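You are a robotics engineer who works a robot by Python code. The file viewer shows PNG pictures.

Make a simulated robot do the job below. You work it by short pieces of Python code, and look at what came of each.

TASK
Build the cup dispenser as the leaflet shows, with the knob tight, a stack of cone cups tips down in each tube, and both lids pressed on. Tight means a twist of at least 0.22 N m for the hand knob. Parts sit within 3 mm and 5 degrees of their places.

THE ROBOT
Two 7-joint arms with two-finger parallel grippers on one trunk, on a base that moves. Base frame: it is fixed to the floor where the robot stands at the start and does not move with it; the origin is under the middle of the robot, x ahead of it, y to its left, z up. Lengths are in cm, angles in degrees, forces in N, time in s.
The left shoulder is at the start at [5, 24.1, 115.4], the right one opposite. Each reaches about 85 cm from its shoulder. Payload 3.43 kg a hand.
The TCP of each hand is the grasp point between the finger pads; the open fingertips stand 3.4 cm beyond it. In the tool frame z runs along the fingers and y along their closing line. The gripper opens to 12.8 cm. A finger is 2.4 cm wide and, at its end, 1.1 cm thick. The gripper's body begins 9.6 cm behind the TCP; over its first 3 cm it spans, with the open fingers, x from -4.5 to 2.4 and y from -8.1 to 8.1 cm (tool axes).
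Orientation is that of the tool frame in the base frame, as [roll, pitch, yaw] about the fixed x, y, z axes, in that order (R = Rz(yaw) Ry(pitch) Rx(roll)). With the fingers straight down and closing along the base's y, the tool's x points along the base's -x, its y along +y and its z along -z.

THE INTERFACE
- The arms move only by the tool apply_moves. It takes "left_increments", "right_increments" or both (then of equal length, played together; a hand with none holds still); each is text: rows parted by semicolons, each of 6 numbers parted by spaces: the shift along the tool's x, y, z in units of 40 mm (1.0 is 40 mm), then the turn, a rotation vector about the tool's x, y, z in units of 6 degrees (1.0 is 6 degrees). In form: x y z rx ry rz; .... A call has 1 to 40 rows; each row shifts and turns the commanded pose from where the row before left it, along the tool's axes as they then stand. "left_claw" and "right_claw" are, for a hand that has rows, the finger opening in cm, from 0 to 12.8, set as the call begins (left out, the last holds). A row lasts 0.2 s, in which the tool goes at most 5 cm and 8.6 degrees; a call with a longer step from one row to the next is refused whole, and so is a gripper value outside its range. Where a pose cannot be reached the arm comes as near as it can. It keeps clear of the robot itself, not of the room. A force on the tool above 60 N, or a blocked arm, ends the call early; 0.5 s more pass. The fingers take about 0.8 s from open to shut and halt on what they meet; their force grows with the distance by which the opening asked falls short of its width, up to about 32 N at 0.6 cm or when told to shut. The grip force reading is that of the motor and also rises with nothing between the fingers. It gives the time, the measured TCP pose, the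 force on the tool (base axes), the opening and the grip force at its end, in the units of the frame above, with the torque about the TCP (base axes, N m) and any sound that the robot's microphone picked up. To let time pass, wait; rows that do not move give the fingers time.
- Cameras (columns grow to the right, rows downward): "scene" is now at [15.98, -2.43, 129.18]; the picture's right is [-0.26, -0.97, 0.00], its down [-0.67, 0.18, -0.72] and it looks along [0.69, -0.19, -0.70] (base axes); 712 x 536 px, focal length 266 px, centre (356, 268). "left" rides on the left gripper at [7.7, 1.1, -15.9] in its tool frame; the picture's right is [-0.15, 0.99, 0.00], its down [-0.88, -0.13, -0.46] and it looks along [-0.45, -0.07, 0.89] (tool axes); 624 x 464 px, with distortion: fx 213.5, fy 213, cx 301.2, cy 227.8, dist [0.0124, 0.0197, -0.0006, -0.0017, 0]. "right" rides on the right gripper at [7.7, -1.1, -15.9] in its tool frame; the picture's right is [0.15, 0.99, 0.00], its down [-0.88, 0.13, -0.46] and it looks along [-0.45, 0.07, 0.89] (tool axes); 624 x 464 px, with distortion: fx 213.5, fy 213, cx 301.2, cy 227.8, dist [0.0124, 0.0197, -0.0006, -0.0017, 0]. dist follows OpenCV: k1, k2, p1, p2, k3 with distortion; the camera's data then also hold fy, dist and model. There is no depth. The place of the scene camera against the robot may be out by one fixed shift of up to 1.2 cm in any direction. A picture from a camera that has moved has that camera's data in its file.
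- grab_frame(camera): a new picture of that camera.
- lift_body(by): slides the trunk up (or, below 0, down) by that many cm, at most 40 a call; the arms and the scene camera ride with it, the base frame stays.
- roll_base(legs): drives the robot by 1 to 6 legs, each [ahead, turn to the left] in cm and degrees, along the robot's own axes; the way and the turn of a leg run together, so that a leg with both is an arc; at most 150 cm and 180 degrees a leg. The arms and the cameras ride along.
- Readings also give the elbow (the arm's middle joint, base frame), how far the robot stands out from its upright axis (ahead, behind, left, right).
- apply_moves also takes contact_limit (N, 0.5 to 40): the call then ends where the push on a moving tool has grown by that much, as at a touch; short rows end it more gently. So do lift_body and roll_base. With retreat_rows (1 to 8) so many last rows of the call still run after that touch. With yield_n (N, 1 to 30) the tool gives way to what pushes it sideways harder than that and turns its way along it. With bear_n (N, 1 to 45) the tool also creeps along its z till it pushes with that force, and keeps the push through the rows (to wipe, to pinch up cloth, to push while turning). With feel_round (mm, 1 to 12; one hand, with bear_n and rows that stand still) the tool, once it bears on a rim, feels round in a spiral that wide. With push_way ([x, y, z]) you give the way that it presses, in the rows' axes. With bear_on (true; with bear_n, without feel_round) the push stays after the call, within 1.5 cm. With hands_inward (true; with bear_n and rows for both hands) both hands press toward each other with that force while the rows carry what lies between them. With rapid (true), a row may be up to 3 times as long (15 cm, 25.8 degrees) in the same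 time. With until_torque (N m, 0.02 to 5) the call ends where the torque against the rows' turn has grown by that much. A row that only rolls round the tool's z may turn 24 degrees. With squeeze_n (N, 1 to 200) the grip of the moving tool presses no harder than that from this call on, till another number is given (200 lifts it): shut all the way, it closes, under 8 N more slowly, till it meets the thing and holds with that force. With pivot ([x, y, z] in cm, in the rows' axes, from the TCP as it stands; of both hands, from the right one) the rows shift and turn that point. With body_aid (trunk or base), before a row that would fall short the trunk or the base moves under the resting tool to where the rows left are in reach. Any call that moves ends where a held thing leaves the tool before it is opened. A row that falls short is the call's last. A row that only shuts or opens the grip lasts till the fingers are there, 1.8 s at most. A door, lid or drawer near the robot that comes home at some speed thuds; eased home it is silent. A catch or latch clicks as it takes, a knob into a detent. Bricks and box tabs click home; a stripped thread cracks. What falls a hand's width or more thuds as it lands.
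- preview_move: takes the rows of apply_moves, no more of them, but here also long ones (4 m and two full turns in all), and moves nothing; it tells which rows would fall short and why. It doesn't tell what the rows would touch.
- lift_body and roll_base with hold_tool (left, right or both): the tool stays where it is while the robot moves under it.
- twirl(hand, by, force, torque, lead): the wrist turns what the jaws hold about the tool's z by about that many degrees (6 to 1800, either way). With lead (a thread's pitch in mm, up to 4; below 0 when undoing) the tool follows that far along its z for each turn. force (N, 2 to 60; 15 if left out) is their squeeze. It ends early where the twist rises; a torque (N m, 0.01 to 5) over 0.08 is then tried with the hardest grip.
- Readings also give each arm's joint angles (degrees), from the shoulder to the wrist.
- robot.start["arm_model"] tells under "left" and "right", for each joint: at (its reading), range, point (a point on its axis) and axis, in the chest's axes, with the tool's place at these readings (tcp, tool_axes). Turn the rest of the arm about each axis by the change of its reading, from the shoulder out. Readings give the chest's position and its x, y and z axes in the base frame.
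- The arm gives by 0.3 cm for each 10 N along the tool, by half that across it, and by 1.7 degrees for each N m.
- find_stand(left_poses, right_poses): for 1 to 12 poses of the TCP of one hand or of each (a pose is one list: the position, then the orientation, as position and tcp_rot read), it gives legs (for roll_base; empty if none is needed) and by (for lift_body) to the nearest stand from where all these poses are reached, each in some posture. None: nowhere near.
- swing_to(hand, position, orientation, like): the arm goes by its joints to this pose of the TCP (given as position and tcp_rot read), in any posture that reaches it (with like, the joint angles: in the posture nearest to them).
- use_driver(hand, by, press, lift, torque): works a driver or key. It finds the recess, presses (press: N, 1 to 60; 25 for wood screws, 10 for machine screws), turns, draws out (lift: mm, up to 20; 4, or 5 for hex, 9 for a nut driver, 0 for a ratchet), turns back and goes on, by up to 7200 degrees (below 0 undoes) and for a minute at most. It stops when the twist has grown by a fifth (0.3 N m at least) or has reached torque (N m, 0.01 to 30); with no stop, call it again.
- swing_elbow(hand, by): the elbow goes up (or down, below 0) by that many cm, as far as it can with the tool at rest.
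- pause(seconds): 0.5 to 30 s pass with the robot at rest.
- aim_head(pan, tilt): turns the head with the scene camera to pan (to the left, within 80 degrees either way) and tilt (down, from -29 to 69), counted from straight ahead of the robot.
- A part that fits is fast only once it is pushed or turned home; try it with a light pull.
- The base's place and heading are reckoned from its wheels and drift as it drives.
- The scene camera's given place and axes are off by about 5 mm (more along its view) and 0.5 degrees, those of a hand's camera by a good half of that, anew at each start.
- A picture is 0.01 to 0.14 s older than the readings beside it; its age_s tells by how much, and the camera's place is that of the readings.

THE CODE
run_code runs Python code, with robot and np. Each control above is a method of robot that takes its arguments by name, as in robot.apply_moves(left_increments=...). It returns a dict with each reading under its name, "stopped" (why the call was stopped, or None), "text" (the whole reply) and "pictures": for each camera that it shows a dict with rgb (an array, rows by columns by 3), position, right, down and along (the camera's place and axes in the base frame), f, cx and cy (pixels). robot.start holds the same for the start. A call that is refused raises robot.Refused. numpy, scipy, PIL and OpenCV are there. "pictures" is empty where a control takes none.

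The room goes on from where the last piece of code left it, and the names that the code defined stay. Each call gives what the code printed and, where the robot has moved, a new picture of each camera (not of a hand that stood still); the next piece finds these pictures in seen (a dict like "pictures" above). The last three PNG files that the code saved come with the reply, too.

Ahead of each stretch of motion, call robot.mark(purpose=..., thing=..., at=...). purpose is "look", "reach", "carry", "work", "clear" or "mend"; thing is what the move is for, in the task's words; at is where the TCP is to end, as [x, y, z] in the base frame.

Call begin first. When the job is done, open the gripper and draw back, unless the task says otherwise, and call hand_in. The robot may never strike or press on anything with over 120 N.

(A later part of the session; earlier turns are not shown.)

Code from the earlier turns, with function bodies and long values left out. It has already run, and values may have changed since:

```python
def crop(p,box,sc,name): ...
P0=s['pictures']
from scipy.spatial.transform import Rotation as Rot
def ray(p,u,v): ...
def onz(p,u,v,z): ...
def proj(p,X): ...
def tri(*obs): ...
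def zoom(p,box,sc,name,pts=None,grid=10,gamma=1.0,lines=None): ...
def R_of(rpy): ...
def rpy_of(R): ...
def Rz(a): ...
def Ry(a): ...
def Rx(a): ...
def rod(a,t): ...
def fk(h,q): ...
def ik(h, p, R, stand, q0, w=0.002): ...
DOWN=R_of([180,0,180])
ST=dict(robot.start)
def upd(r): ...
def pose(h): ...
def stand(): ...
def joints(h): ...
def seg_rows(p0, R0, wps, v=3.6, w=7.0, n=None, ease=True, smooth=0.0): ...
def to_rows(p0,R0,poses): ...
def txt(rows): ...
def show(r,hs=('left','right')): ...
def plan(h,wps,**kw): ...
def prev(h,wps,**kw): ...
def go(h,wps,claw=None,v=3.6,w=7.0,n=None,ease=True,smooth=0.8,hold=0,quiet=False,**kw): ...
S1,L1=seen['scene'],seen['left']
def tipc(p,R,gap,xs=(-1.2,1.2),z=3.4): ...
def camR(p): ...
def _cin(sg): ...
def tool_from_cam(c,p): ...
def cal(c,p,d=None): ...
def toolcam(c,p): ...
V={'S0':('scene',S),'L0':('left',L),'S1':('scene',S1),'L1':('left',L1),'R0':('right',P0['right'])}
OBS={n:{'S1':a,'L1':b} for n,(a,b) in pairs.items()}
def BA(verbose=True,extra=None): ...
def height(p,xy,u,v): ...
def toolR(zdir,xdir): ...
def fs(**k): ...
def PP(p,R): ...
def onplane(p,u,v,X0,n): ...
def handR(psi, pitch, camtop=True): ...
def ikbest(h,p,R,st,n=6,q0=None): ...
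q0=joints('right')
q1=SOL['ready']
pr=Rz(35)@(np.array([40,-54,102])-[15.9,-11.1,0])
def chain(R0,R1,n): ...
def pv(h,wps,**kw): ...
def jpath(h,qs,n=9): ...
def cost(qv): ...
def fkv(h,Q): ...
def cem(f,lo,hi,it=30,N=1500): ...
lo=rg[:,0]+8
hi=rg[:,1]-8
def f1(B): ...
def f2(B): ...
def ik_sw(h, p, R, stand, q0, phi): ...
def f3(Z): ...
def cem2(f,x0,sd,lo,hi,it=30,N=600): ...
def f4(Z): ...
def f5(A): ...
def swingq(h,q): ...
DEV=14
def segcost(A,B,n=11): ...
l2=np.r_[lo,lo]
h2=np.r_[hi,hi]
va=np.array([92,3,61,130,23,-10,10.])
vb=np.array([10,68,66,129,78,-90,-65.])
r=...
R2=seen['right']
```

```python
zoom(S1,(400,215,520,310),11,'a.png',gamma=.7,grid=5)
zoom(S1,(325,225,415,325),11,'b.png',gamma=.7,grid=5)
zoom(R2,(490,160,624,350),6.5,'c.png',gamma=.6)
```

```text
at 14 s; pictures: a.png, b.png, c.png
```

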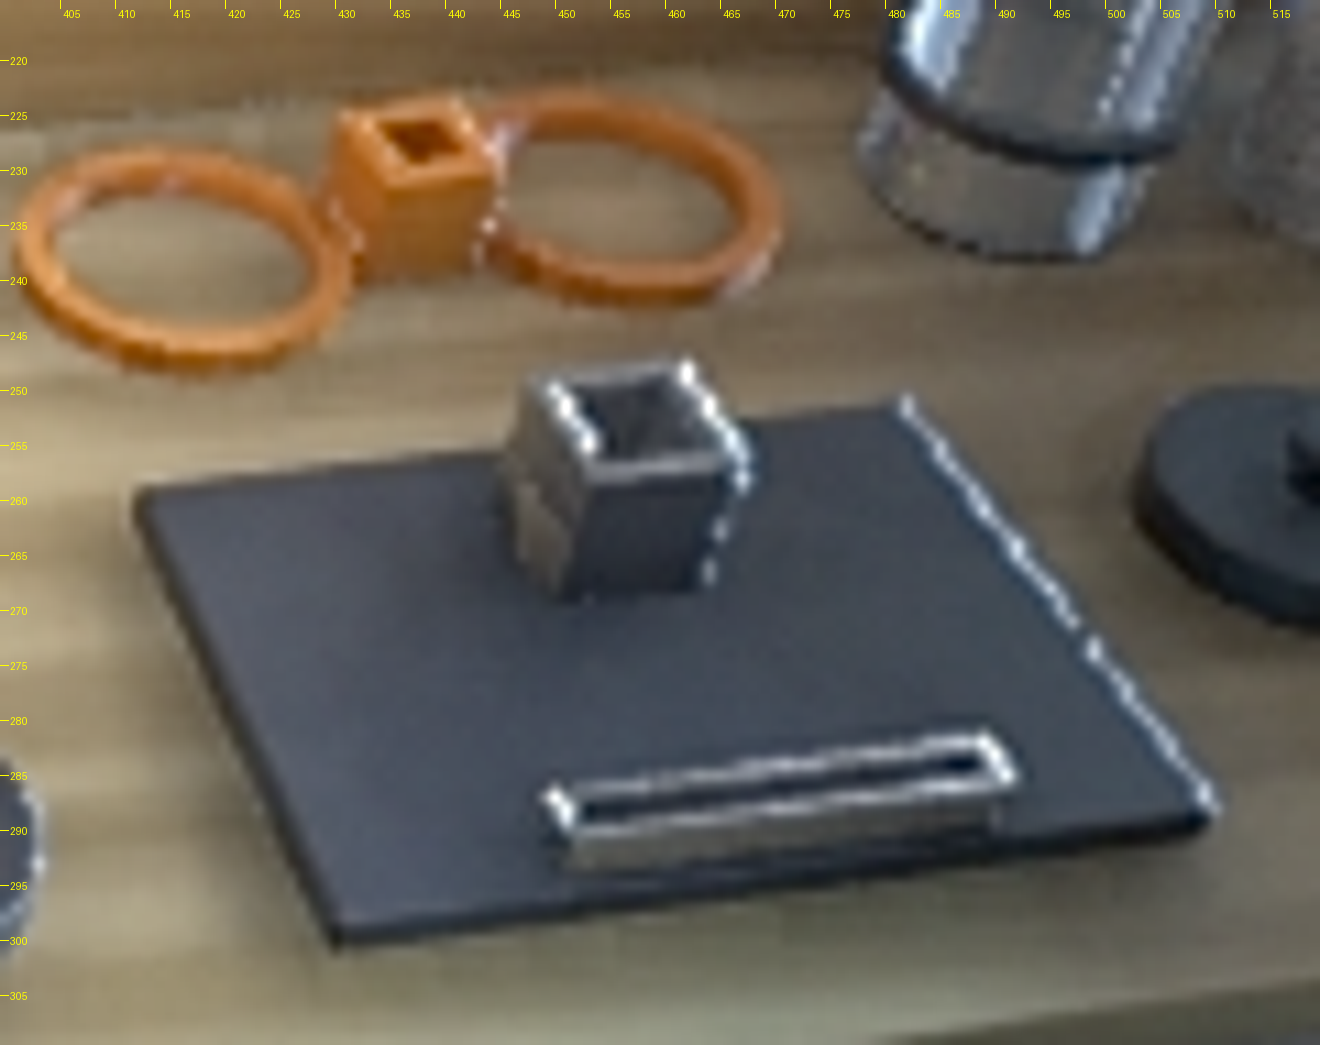

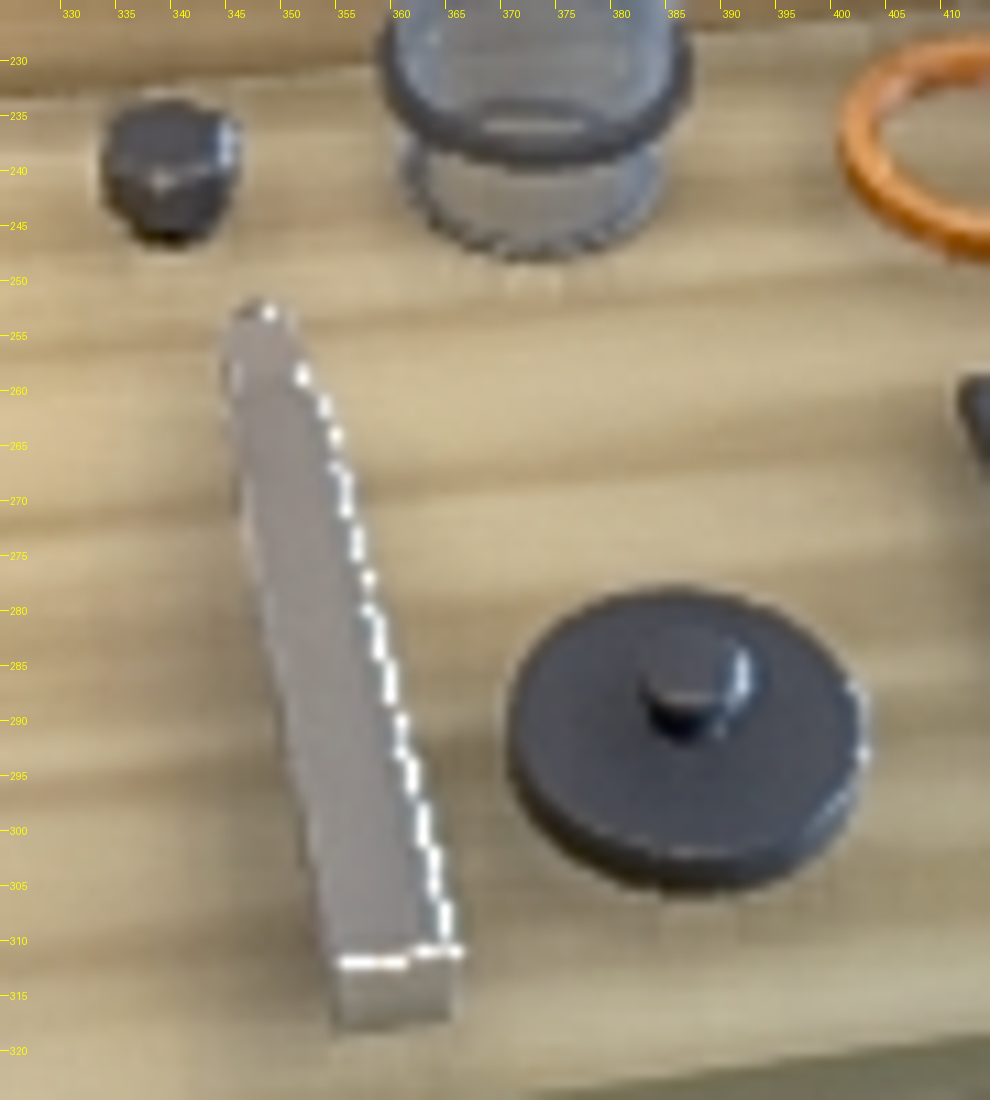

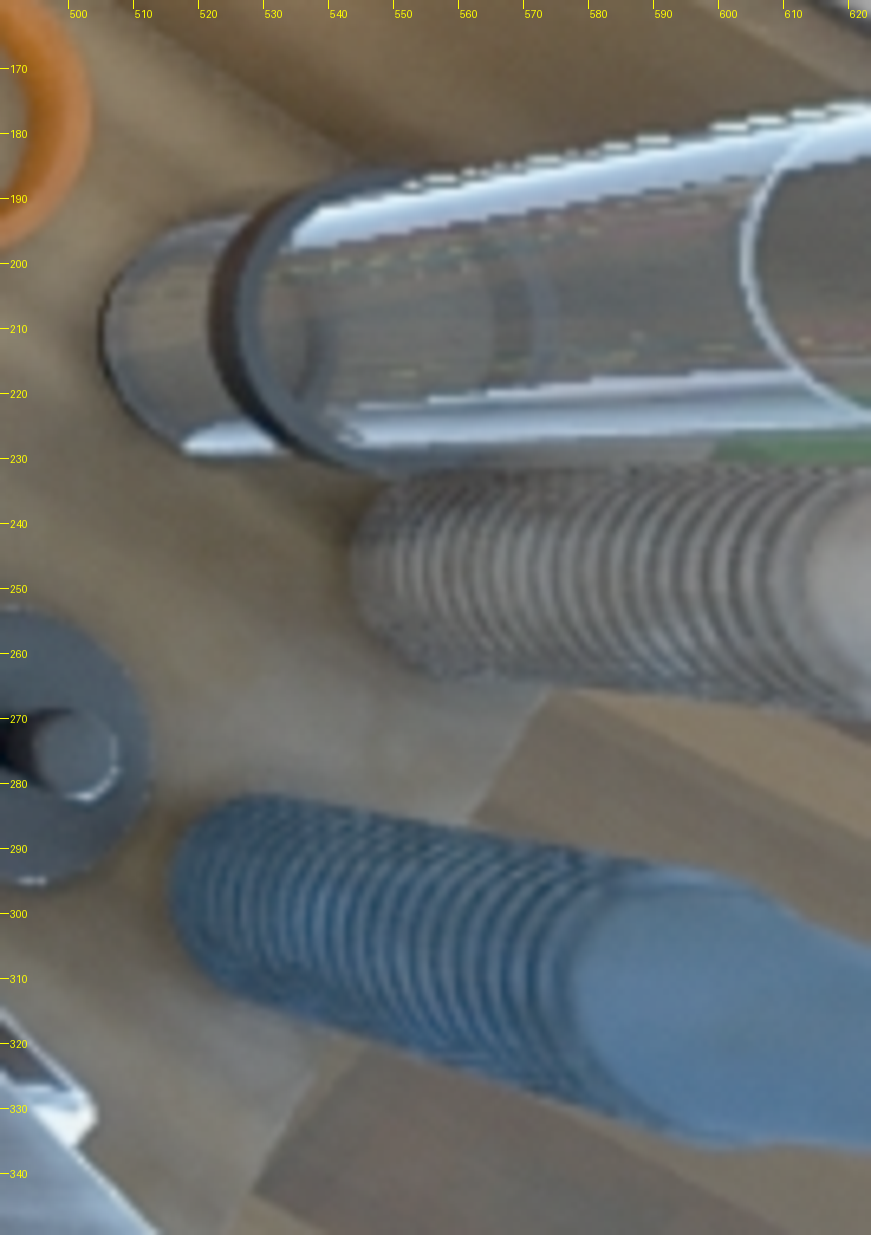

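```python
OBS['ring']['R2']=(194.8,98.5); OBS['slit1']['R2']=(107.8,16.7); OBS['slit2']['R2']=(116.3,23.2)
OBS['holdNR']['R2']=(173.3,35.3); OBS['strawNL']['R2']=(234.2,30.7); OBS['cardNR']['R2']=(219.3,148.5)
OBS['lidRk']['R2']=(501,275.7); OBS['postN']={'S1':(360.2,311.6),'L0':(279.6,227.7),'R2':(259.6,185.6)}
OBS['lidLk']={'S1':(387.3,285),'R2':(313.8,180.6),'L0':(247,252.5)}
OBS['knobT']={'S1':(340,237.2),'R2':(335,60.5)}
OBS['bFL']={'S1':(411.8,259),'R2':(381.3,169.3)}; OBS['bFR']={'S1':(482.2,250.7),'R2':(467.7,227.7)}; OBS['bNL']={'S1':(430,298.7),'R2':(340.9,229.3)}
OBS['sock']={'S1':(457.2,252.8),'R2':(428,213.3)}; OBS['brk']={'S1':(437.3,227.2),'R2':(463.5,154.7)}
OBS['sNL']={'S1':(452.3,257.8),'R2':(413.2,215.8)};OBS['sNR']={'S1':(467.7,256.3),'R2':(431.3,228.7)};OBS['sFR']={'S1':(462.3,247.6),'R2':(442.8,210.6)};OBS['sFL']={'S1':(447.3,249),'R2':(424.8,198.2)}
OBS['ringL']={'S1':(416,236.7),'R2':(424.7,142.7)};OBS['ringR']={'S1':(455.3,231.3),'R2':(480.3,176.6)}
X,ZT=BA()
Rc=cal('right',R2)
for n,(u,v,z) in dict(pNL=(253.8,181.3,82.1),pNR=(265.3,190,82.1),pSL=(305.5,108,82.1),pSR=(316.3,115.3,82.1),tL=(317.5,95.7,81.8),tR=(325,100.7,81.8),stud=(324,94,81.3)).items(): print(n,onz(Rc,u,v,z))
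```

```text
{'scene': array([0.1 , 0.01, 0.09, 0.11, 0.18, 0.36]), 'left': array([-0.06,  0.12,  0.41, -0.53,  0.02, -0.01]), 'right': array([ 0.07, -0.16,  0.33,  0.1 , -0.05, -0.  ])} table,dg,dz [80.    0.05 -0.05] cost 26.9
signTL [69.34 23.33 85.32] {'S1': [0.6, -0.1], 'L1': [0.4, 0.7]}
signTR [68.25 14.2  85.59] {'S1': [0.1, -0.0], 'L1': [0.0, 0.1]}
triTip [68.58 20.47 82.03] {'S1': [0.7, -0.2], 'L1': [0.5, 0.7]}
triL [68.89 21.87 84.69] {'S1': [0.1, -0.0], 'L1': [0.1, 0.1]}
holdNL [67.47 24.35 79.97] {'S1': [-0.6, -0.7], 'L1': [0.3, -0.9]}
holdNR [66.06 13.77 79.98] {'S1': [-0.2, -0.0], 'L1': [-0.5, -0.4], 'R2': [-0.6, 0.1]}
strawNL [72.64  5.28 79.99] {'S1': [-0.0, -0.2], 'L1': [-0.3, 0.0], 'R2': [-0.5, 0.3]}
ring [57.83  5.31 80.21] {'S1': [0.3, -0.7], 'L1': [0.4, 0.6], 'L0': [-0.2, 0.2], 'R2': [0.0, 0.6]}
slit1 [62.97 23.12 80.23] {'S1': [-0.1, 1.7], 'L1': [0.2, -0.3], 'R2': [0.9, -1.2]}
slit2 [62.68 21.68 80.23] {'S1': [-0.4, 2.3], 'L1': [-0.4, -0.7], 'R2': [0.5, -0.7]}
bNR [ 47.32 -49.72  80.4 ] {'S0': [-0.1, 0.2], 'L0': [-0.1, 0.2]}
postN [ 49.12 -12.52  82.26] {'S1': [-0.0, -0.0], 'L0': [-0.6, -0.5], 'R2': [-0.1, -0.6]}
lidRk [ 54.73 -58.06  83.03] {'S0': [0.6, -0.1], 'L0': [0.2, 0.5], 'R2': [-0.4, -0.1]}
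cardNR [51.93 -2.58 80.1 ] {'S1': [-0.1, -0.3], 'L0': [0.2, -0.2], 'R2': [0.1, 0.3]}
lidLk [ 54.16 -20.56  82.92] {'S1': [0.1, 0.3], 'R2': [-0.1, 0.2], 'L0': [0.1, 0.9]}
knobT [ 75.29 -14.05  82.79] {'S1': [-0.3, -0.3], 'R2': [0.1, 0.4]}
bFL [ 62.71 -30.8   81.22] {'S1': [0.0, 0.0], 'R2': [-0.0, -0.0]}
bFR [ 60.45 -50.5   81.42] {'S1': [-0.5, 0.1], 'R2': [0.3, 0.5]}
bNL [ 49.01 -29.13  81.31] {'S1': [-0.2, -0.0], 'R2': [0.2, 0.3]}
sock [ 57.69 -40.16  85.4 ] {'S1': [0.0, -0.0], 'R2': [-0.0, -0.0]}
brk [ 71.03 -42.25  83.6 ] {'S1': [0.3, 0.0], 'R2': [-0.2, -0.3]}
sNL [ 56.03 -37.85  85.72] {'S1': [0.4, 0.0], 'R2': [-0.2, -0.4]}
sNR [ 55.46 -41.57  85.8 ] {'S1': [-0.0, 0.0], 'R2': [0.0, 0.0]}
sFR [ 59.31 -42.43  85.27] {'S1': [-0.7, 0.0], 'R2': [0.4, 0.6]}
sFL [ 59.78 -38.61  85.3 ] {'S1': [-0.0, -0.0], 'R2': [0.0, 0.0]}
ringL [ 71.25 -35.93  81.32] {'S1': [0.0, 0.0], 'R2': [-0.0, -0.0]}
ringR [ 70.54 -48.42  81.29] {'S1': [0.1, -0.0], 'R2': [-0.1, -0.1]}
pNL [ 49.26 -11.31  82.1 ]
pNR [ 48.85 -13.78  82.1 ]
pSL [ 65.49 -13.18  82.1 ]
pSR [ 65.28 -15.5   82.1 ]
tL [ 68.8  -13.99  81.8 ]
tR [ 68.67 -15.61  81.8 ]
stud [ 70.03 -14.81  81.3 ]
at 14 s; pictures: none, as the robot has not moved
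```

```python
robot.mark(purpose='reach',thing='sign card',at=[68.8,18.8,86.5])
r=upd(robot.roll_base(legs=[[0,-35]],hold_tool='left')); show(r); print(r['text'][:200])
```

```text
t 20.1 stopped: None
left [57.12, 18.34, 102.19] [179.9, -0.2, -96.5] F [0.5, 0.4, 0.2] T [0.01, 0.02, 0.0] gap 4.04 0.1 q [114.0, 88.1, -95.6, 104.9, -84.2, 107.3, -43.3] elb [38.46, 40.07, 116.58]
right [23.56, -43.04, 102.26] [179.9, -29.9, -15.6] F [0.7, 0.8, 0.1] T [0.0, -0.05, -0.01] gap 12.81 0.1 q [96.7, 65.5, -81.2, 130.4, 80.3, -78.6, -133.4] elb [-14.12, -53.34, 117.64]
   stand [-0.28, 0.01, -35.7] [0.03, 0.02, 115.4]
time_s: 20.1
left_position: [57.12, 18.34, 102.19]
left_tcp_rot: [179.9, -0.2, -96.5]
left_wrist_force: [0.5, 0.4, 0.2]
left_ft_torque: [0.01, 0.02, 0.0]
left_finger_gap: 4.04
left_gripper_force: 0.1
at 20 s; pictures: scene, right, left
```

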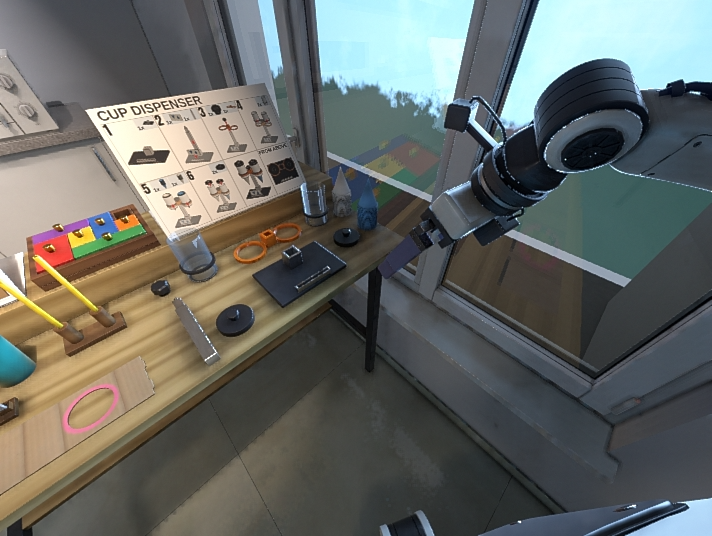

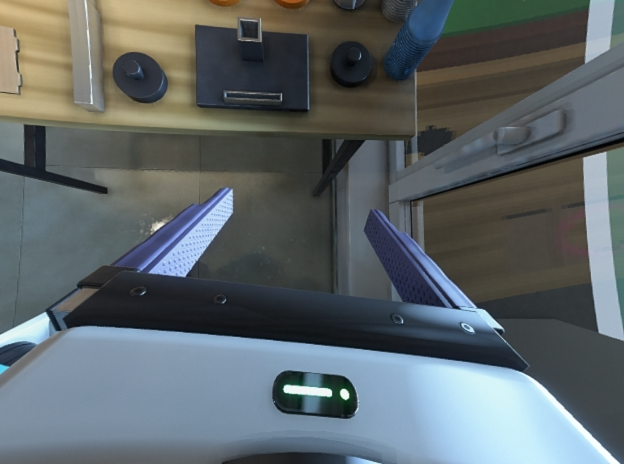

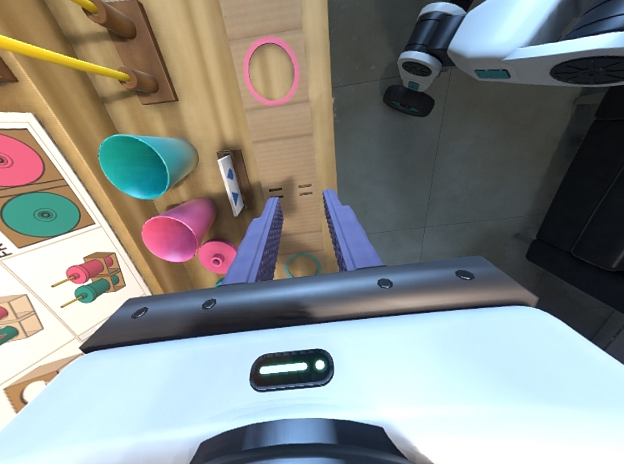

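```python
S3,L3,R3=seen['scene'],seen['left'],seen['right']
zoom(L3,(180,120,300,240),8,'a.png',grid=10)
zoom(S3,(440,200,712,536),3.5,'b.png',grid=20,gamma=.6)
zoom(R3,(340,40,624,440),3,'c.png',grid=20,gamma=.6)
```

```text
at 20 s; pictures: a.png, b.png, c.png
```

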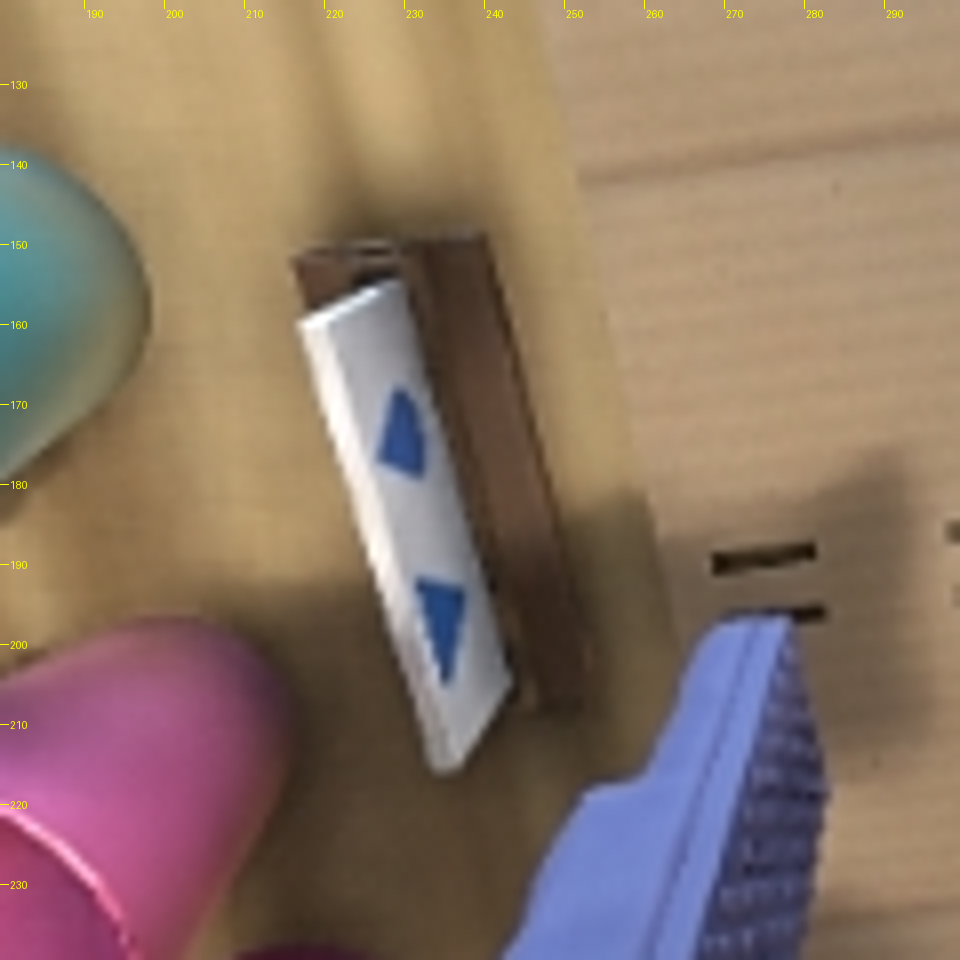

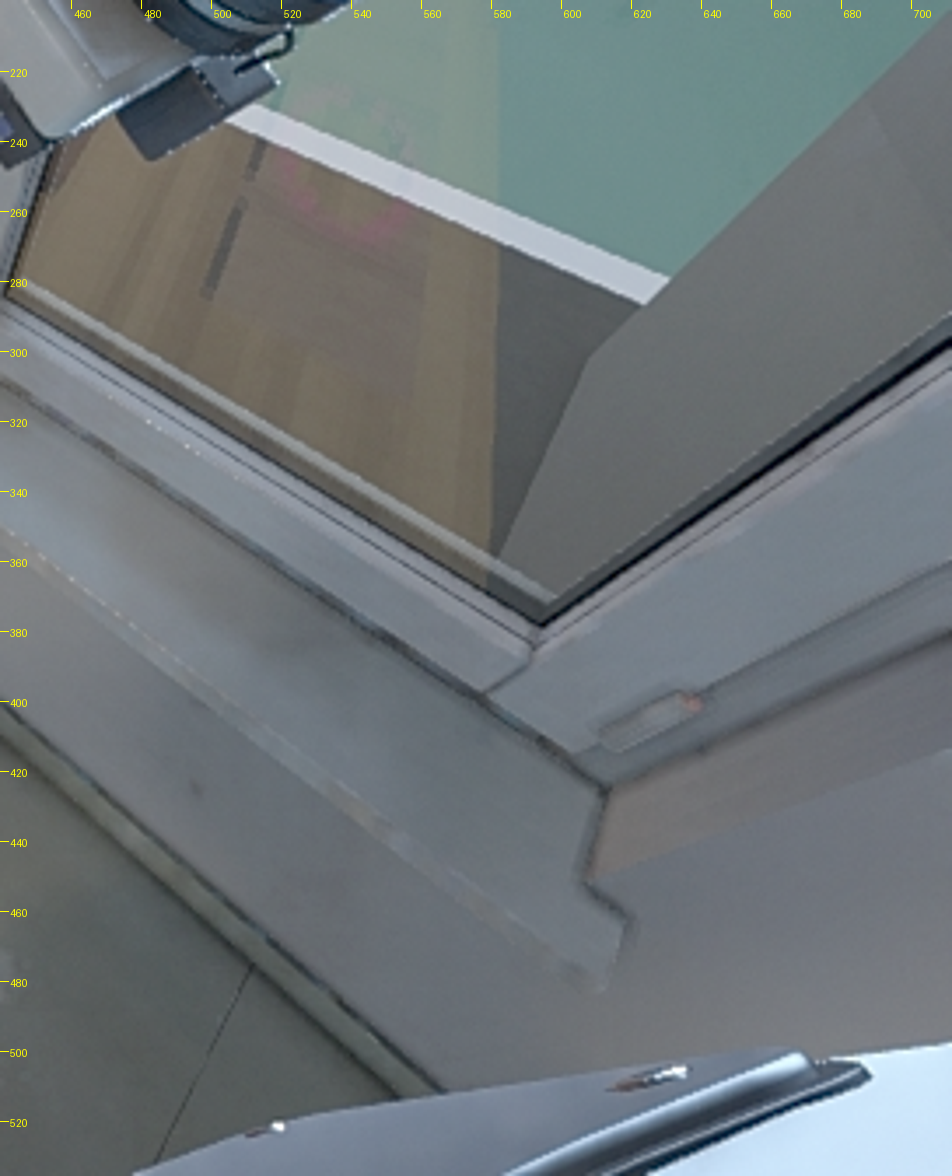

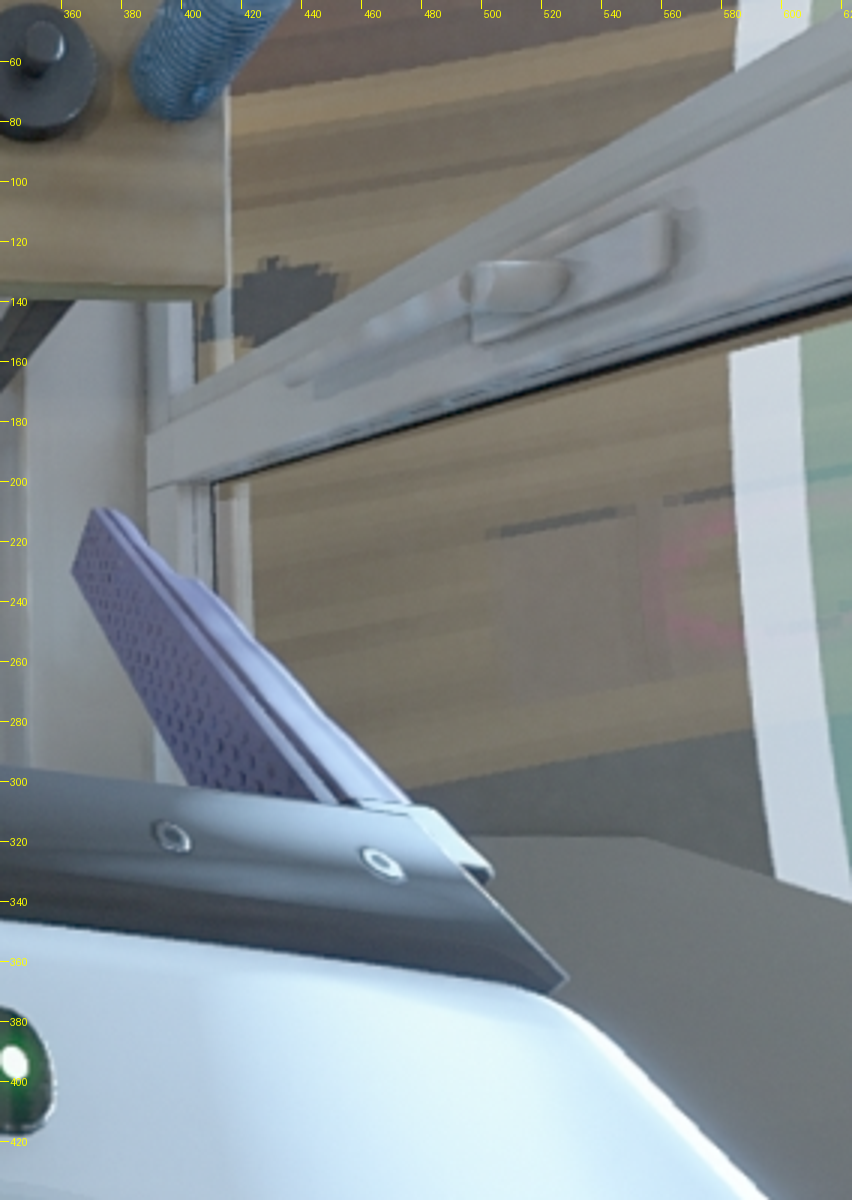

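```python
S3c,L3c,R3c=cal('scene',S3),cal('left',L3),cal('right',R3)
print('glass',tri((S3c,441.5,284),(R3c,410.5,200.5)))
print('handle',tri((cal('scene',S1),680,268),(R3c,495,135)))
a=onz(S3c,512,476,0); b=onz(S3c,440,407,0); print('wall foot',a,b)
nW=Rz(-7)@[0,1,0]
print('sill edge',onplane(S3c,612,482,a,nW))
for z in(45,48,51): print(z,'recess',onz(S3c,607,451,z),onz(S3c,613,425,z),onz(S3c,612,482,z),onz(S3c,620,463,z))
print('sign', onz(L3c,217.2,159.7,85.45),onz(L3c,234.8,216,85.45),'old',onz(cal('left',L1),216.6,160.6,85.45),onz(cal('left',L1),234.6,216.4,85.45))
print(onz(L3c,217.2,159.7,85.45),onz(L3c,220.5,160,85.45),onz(L3c,232.8,215,85.45),onz(L3c,236.8,215.5,85.45))
print('slot level',onz(L3c,229.5,154.8,81.4),onz(L3c,243.6,205,81.4))
print(tool_from_cam('left',L3)[0],rpy_of(tool_from_cam('left',L3)[1]))
```

```text
glass (array([ 28.46, -80.43,  58.8 ]), [0.21, 0.21])
handle (array([ 33.25, -70.42,  94.07]), [0.98, 0.98])
wall foot [-23.9  -62.87   0.  ] [  8.95 -68.31   0.  ]
sill edge [-33.37 -61.7   40.72]
45 recess [-29.58 -66.26  45.  ] [-30.27 -74.74  45.  ] [-31.2  -59.27  45.  ] [-32.45 -65.23  45.  ]
48 recess [-28.11 -64.31  48.  ] [-28.78 -72.48  48.  ] [-29.67 -57.56  48.  ] [-30.89 -63.31  48.  ]
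51 recess [-26.65 -62.35  51.  ] [-27.29 -70.22  51.  ] [-28.15 -55.85  51.  ] [-29.32 -61.4   51.  ]
sign [68.55 13.42 85.45] [69.69 22.42 85.45] old [68.31 14.2  85.45] [69.29 23.14 85.45]
[68.55 13.42 85.45] [68.1  13.58 85.45] [69.93 22.17 85.45] [69.33 22.42 85.45]
slot level [67.95 13.51 81.4 ] [69.08 22.21 81.4 ]
[ 57.17  18.36 102.14] [179.99  -0.14 -96.67]
at 20 s; pictures: none, as the robot has not moved
```

```python
print(ST['stands out'])
robot.mark(purpose='reach',thing='sign card',at=[68.9,17.9,86.4])
wp=[([66,18,97],Rz(82.5)@DOWN),([68.9,17.9,91.5],Rz(82.3)@DOWN)]
print(pv('left',wp))
r=go('left',wp,claw=3.0)
L4=robot.grab_frame(camera='left')
print(L4.keys())
```

```text
[49.4, 28.0, 60.6, 57.6]
(7, 'every row is in reach')
t 22.0 stopped: None
left [68.78, 18.02, 91.5] [-180.0, -0.2, -97.6] F [0.4, -0.2, -0.3] T [0.0, -0.01, 0.01] gap 3.04 0.0 q [98.0, 73.8, -101.3, 75.3, -86.8, 86.8, -60.8] elb [43.88, 34.26, 116.57]
   left joints allow a turn about the tool's z of : [110.0, -230.0]
   stand [-0.28, 0.01, -35.7] [0.03, 0.02, 115.4]
dict_keys(['stopped', 'text', 'taken', 'pictures'])
at 22 s; pictures: scene, left
```

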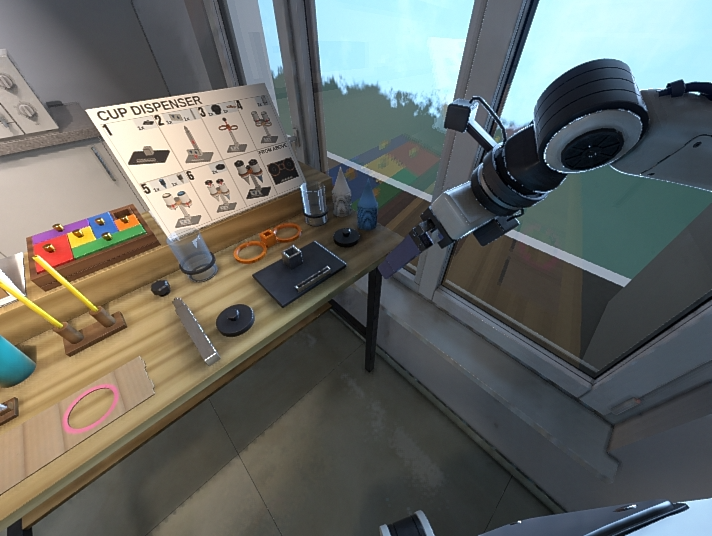

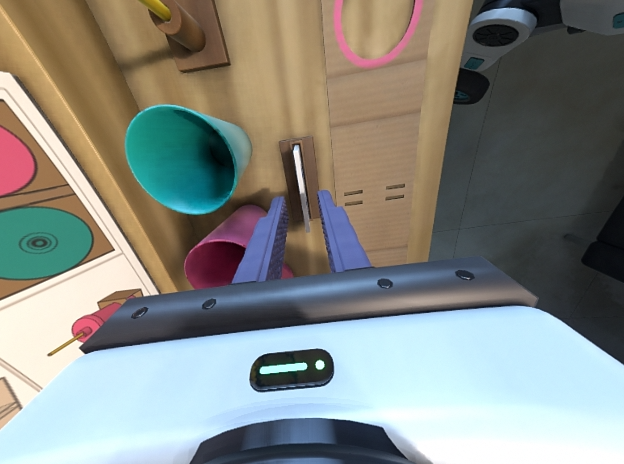

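```python
L4=seen['left']; L4c=cal('left',L4)
zoom(L4,(265,125,345,245),9,'a.png',grid=5)
print(tool_from_cam('left',L4)[0],rpy_of(tool_from_cam('left',L4)[1]))
```

```text
[68.84 17.71 91.48] [-179.88   -0.33  -97.69]
at 22 s; pictures: a.png
```

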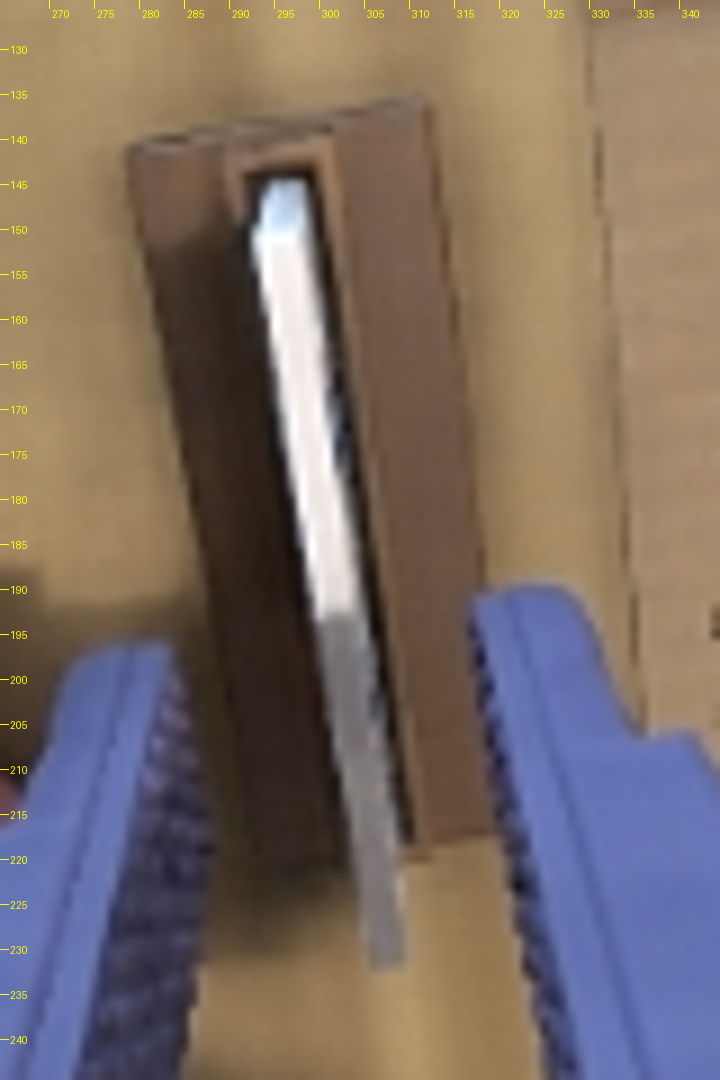

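```python
def tc(c): return cal(c,toolcam(c,P0[c]))
print(tri((L4c,295.3,149.8),(L3c,218.8,159.8)),tri((L4c,307.5,232),(L3c,234.8,216.2)))
T=tc('left')
for zt in(5.9,6.1,6.3):
    a=onz(T,295.3,149.8,zt);b=onz(T,307.5,232,zt); print(a,b,(a+b)/2,np.linalg.norm(a-b),np.degrees(np.arctan2((a-b)[1],(a-b)[0])))
print('thick',onz(T,292.6,150,6.1),onz(T,298.3,149.5,6.1),'foot',onz(T,296,144.3,10.1),onz(T,296,144.3,11))
```

```text
(array([68.18, 13.26, 85.73]), [0.21, 0.21]) (array([69.5 , 22.2 , 85.61]), [0.21, 0.21])
[4.67 0.06 5.9 ] [-4.37  0.03  5.9 ] [0.15 0.05 5.9 ] 9.033377900411473 0.18653818879966982
[4.64 0.05 6.1 ] [-4.48  0.02  6.1 ] [0.08 0.04 6.1 ] 9.117438211400518 0.1865381887996698
[4.61 0.04 6.3 ] [-4.59  0.01  6.3 ] [0.01 0.03 6.3 ] 9.201498522389564 0.18653818879966977
thick [ 4.66 -0.21  6.1 ] [4.62 0.34 6.1 ] foot [ 4.69  0.05 10.1 ] [ 4.6   0.01 11.  ]
at 22 s; pictures: none, as the robot has not moved
```

```python
def rel(h,d,rot=(0,0,0),n=None,claw=None,v=3.6,hold=0,quiet=False,frame='tool',**kw):
    p,R=pose(h); d=np.array(d,float); rv=np.radians(np.array(rot,float))
    if frame=='tool': p2=p+R@d; R2_=R@Rot.from_rotvec(rv).as_matrix()
    else: p2=p+d; R2_=Rot.from_rotvec(rv).as_matrix()@R
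    return go(h,[(p2,R2_)],claw=claw,v=v,n=n,hold=hold,quiet=quiet,smooth=0,**kw)
def grip(h,c,n=1,**kw):
    r=upd(robot.apply_moves(**{h+'_increments':txt([np.zeros(6)]*n),h+'_claw':c},**kw)); show(r,(h,)); return r
def frame(c): return robot.grab_frame(camera=c)['pictures'][c]
r=rel('left',[0.15,0.05,5.0],v=2)
r=grip('left',0.0,squeeze_n=25)
L5=frame('left')
robot.mark(purpose='carry',thing='sign card',at=[49.3,-39.7,87])
r=rel('left',[0,0,-4],v=1.5)
L6=frame('left')
zoom(L5,(255,125,355,285),6,'a.png',grid=10); zoom(L6,(255,125,355,285),6,'b.png',grid=10)
```

```text
t 23.3 stopped: None
left [68.62, 17.83, 86.67] [-179.9, -0.2, -97.6] F [-0.3, 0.4, -0.3] T [0.0, 0.0, 0.01] gap 3.04 0.0 q [91.9, 73.2, -102.5, 74.9, -86.5, 79.6, -60.7] elb [43.83, 34.13, 115.39]
   left joints allow a turn about the tool's z of : [110.0, -230.0]
   stand [-0.28, 0.01, -35.7] [0.03, 0.02, 115.4]
t 24.4 stopped: None
left [68.62, 17.84, 86.66] [-179.9, -0.2, -97.6] F [0.9, -0.1, 0.3] T [0.01, 0.0, 0.0] gap 0.43 15.7 q [91.9, 73.3, -102.5, 74.9, -86.5, 79.5, -60.7] elb [43.83, 34.13, 115.39]
   left_mean force : [-0.37, -0.16, 0.08]
   right_mean force : [-0.07, -0.12, 0.26]
   left joints allow a turn about the tool's z of : [110.0, -230.0]
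   stand [-0.28, 0.01, -35.7] [0.03, 0.02, 115.4]
t 25.8 stopped: None
left [68.84, 17.85, 90.36] [-179.9, -0.2, -97.6] F [0.1, 0.1, -0.4] T [-0.02, -0.01, -0.01] gap 0.36 32.2 q [98.2, 73.7, -103.6, 75.5, -86.2, 84.7, -60.5] elb [43.66, 34.08, 116.66]
   left joints allow a turn about the tool's z of : [110.0, -230.0]
   stand [-0.28, 0.01, -35.7] [0.03, 0.02, 115.41]
at 26 s; pictures: scene, left, a.png, b.png
```

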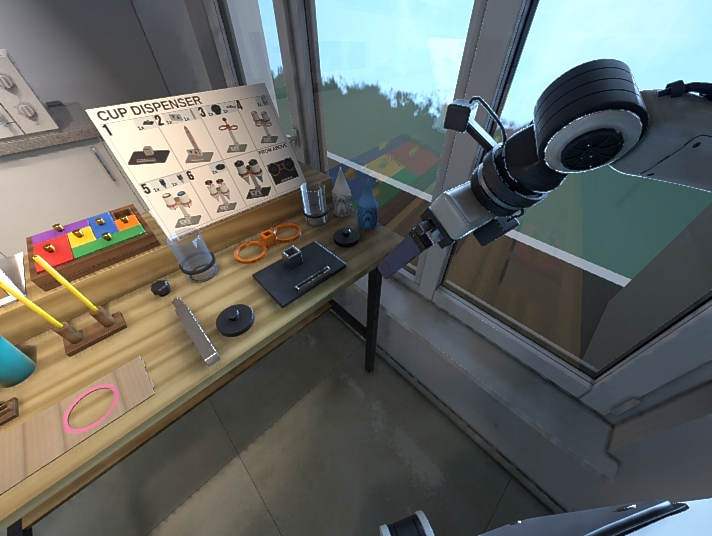

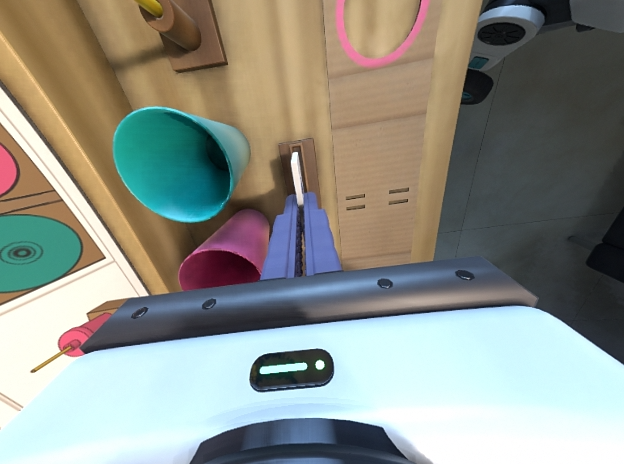

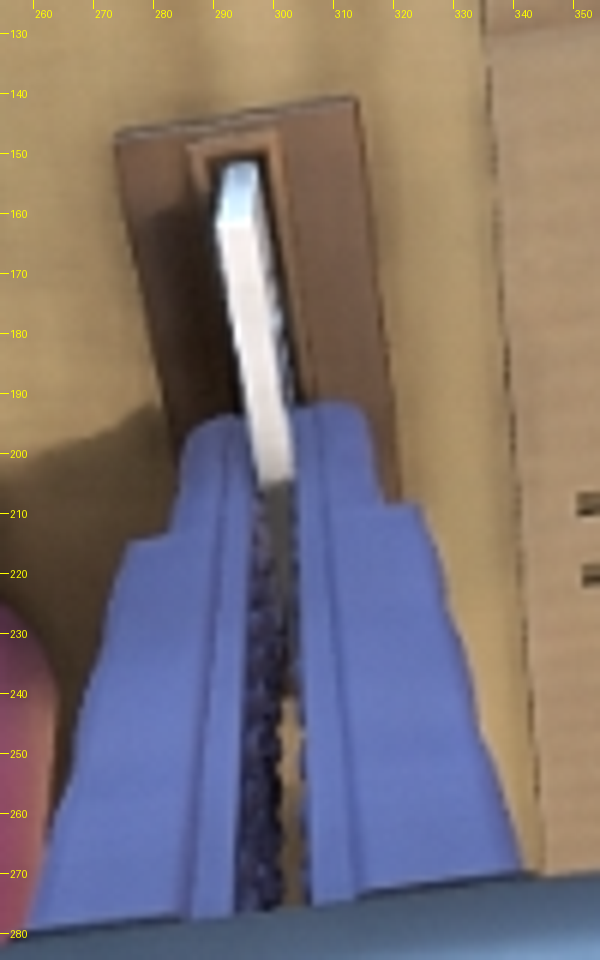

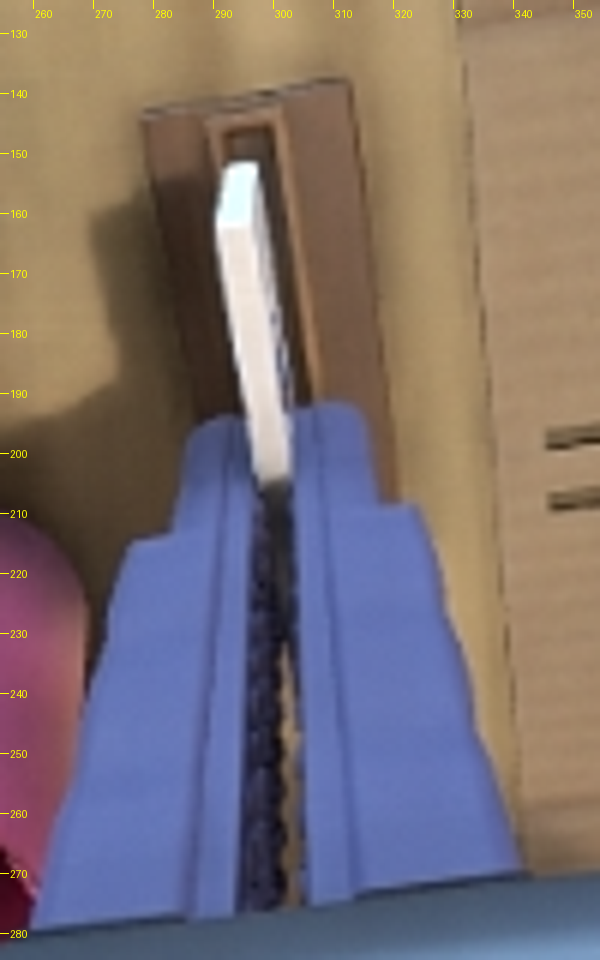

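```python
print(onz(T,293.8,161.5,0.85),onz(T,294.6,151.3,5.85))
wp=[([62,14,96],Rz(82.5)@DOWN),([33.5,-24,96],Rz(83)@DOWN)]
print(pv('left',wp))
r=go('left',wp,v=4.2,smooth=1.5)
if not r['stopped']:
    r=upd(robot.roll_base(legs=[[19.4,0]])); show(r)
```

```text
[4.51 0.05 0.85] [ 4.55 -0.02  5.85]
(18, 'every row is in reach')
t 29.3 stopped: None
left [33.13, -24.12, 96.01] [-180.0, 0.2, -97.6] F [0.0, -0.2, 0.1] T [0.0, -0.02, 0.0] gap 0.36 32.3 q [102.2, 12.9, -96.1, 96.3, -78.4, 85.6, 20.4] elb [45.33, 3.65, 121.71]
   left joints allow a turn about the tool's z of : [190.0, -190.0]
   stand [-0.28, 0.01, -35.7] [-0.03, -0.12, 115.31]
t 31.2 stopped: None
left [49.17, -35.35, 95.95] [180.0, 0.0, -97.0] F [0.1, 0.1, -0.4] T [0.02, 0.02, -0.01] gap 0.36 31.6 q [102.2, 13.1, -96.2, 96.6, -78.5, 85.5, 20.9] elb [61.69, -8.07, 121.51]
right [39.58, -54.44, 102.31] [179.9, -29.9, -15.5] F [-0.4, 0.2, 0.4] T [-0.02, 0.0, -0.02] gap 12.81 0.1 q [96.4, 65.4, -80.6, 130.4, 80.5, -78.9, -133.5] elb [2.06, -64.65, 117.32]
   stand [15.95, -11.08, -35.6] [16.06, -11.43, 115.33]
at 31 s; pictures: scene, right, left
```

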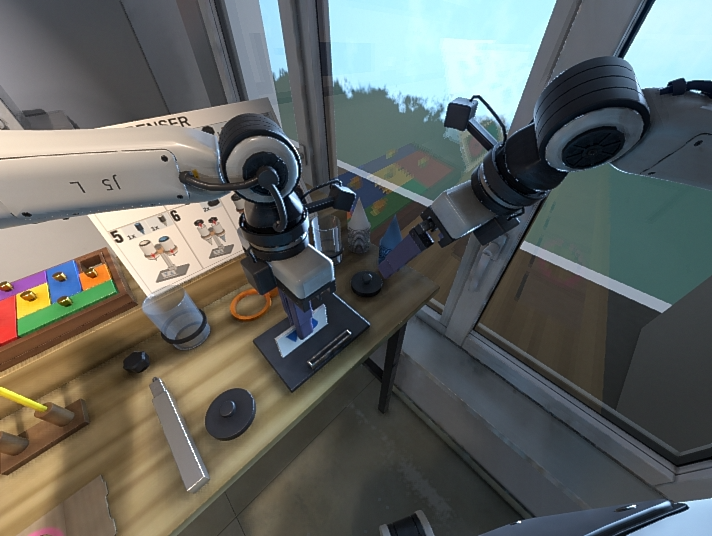

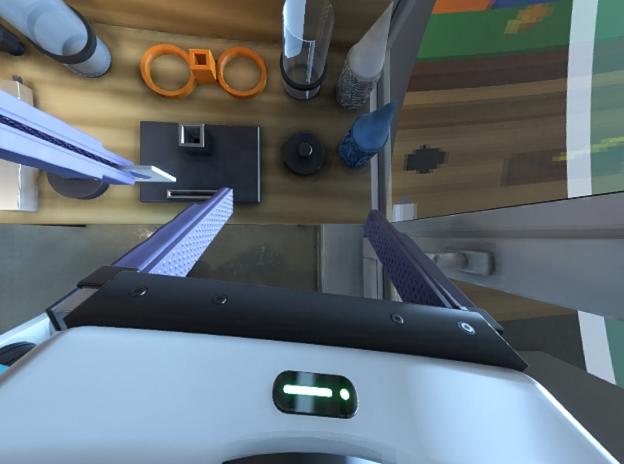

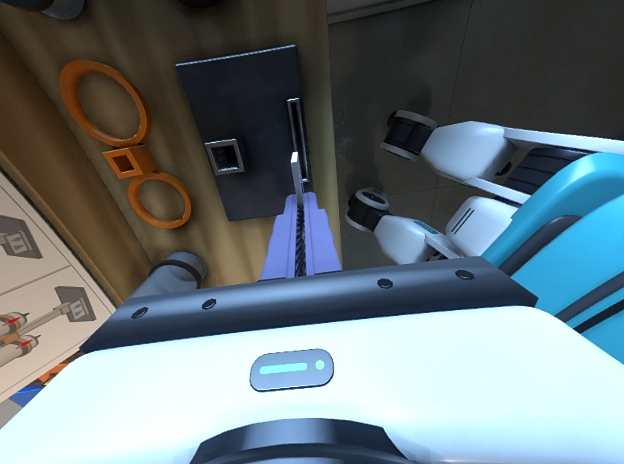

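```python
S7,L7,R7=seen['scene'],seen['left'],seen['right']
zoom(L7,(165,35,335,230),7,'a.png',gamma=.6)
zoom(R7,(130,35,280,210),8,'b.png',gamma=.6)
zoom(S7,(240,260,400,400),8,'c.png',gamma=.6)
```

```text
at 31 s; pictures: a.png, b.png, c.png
```

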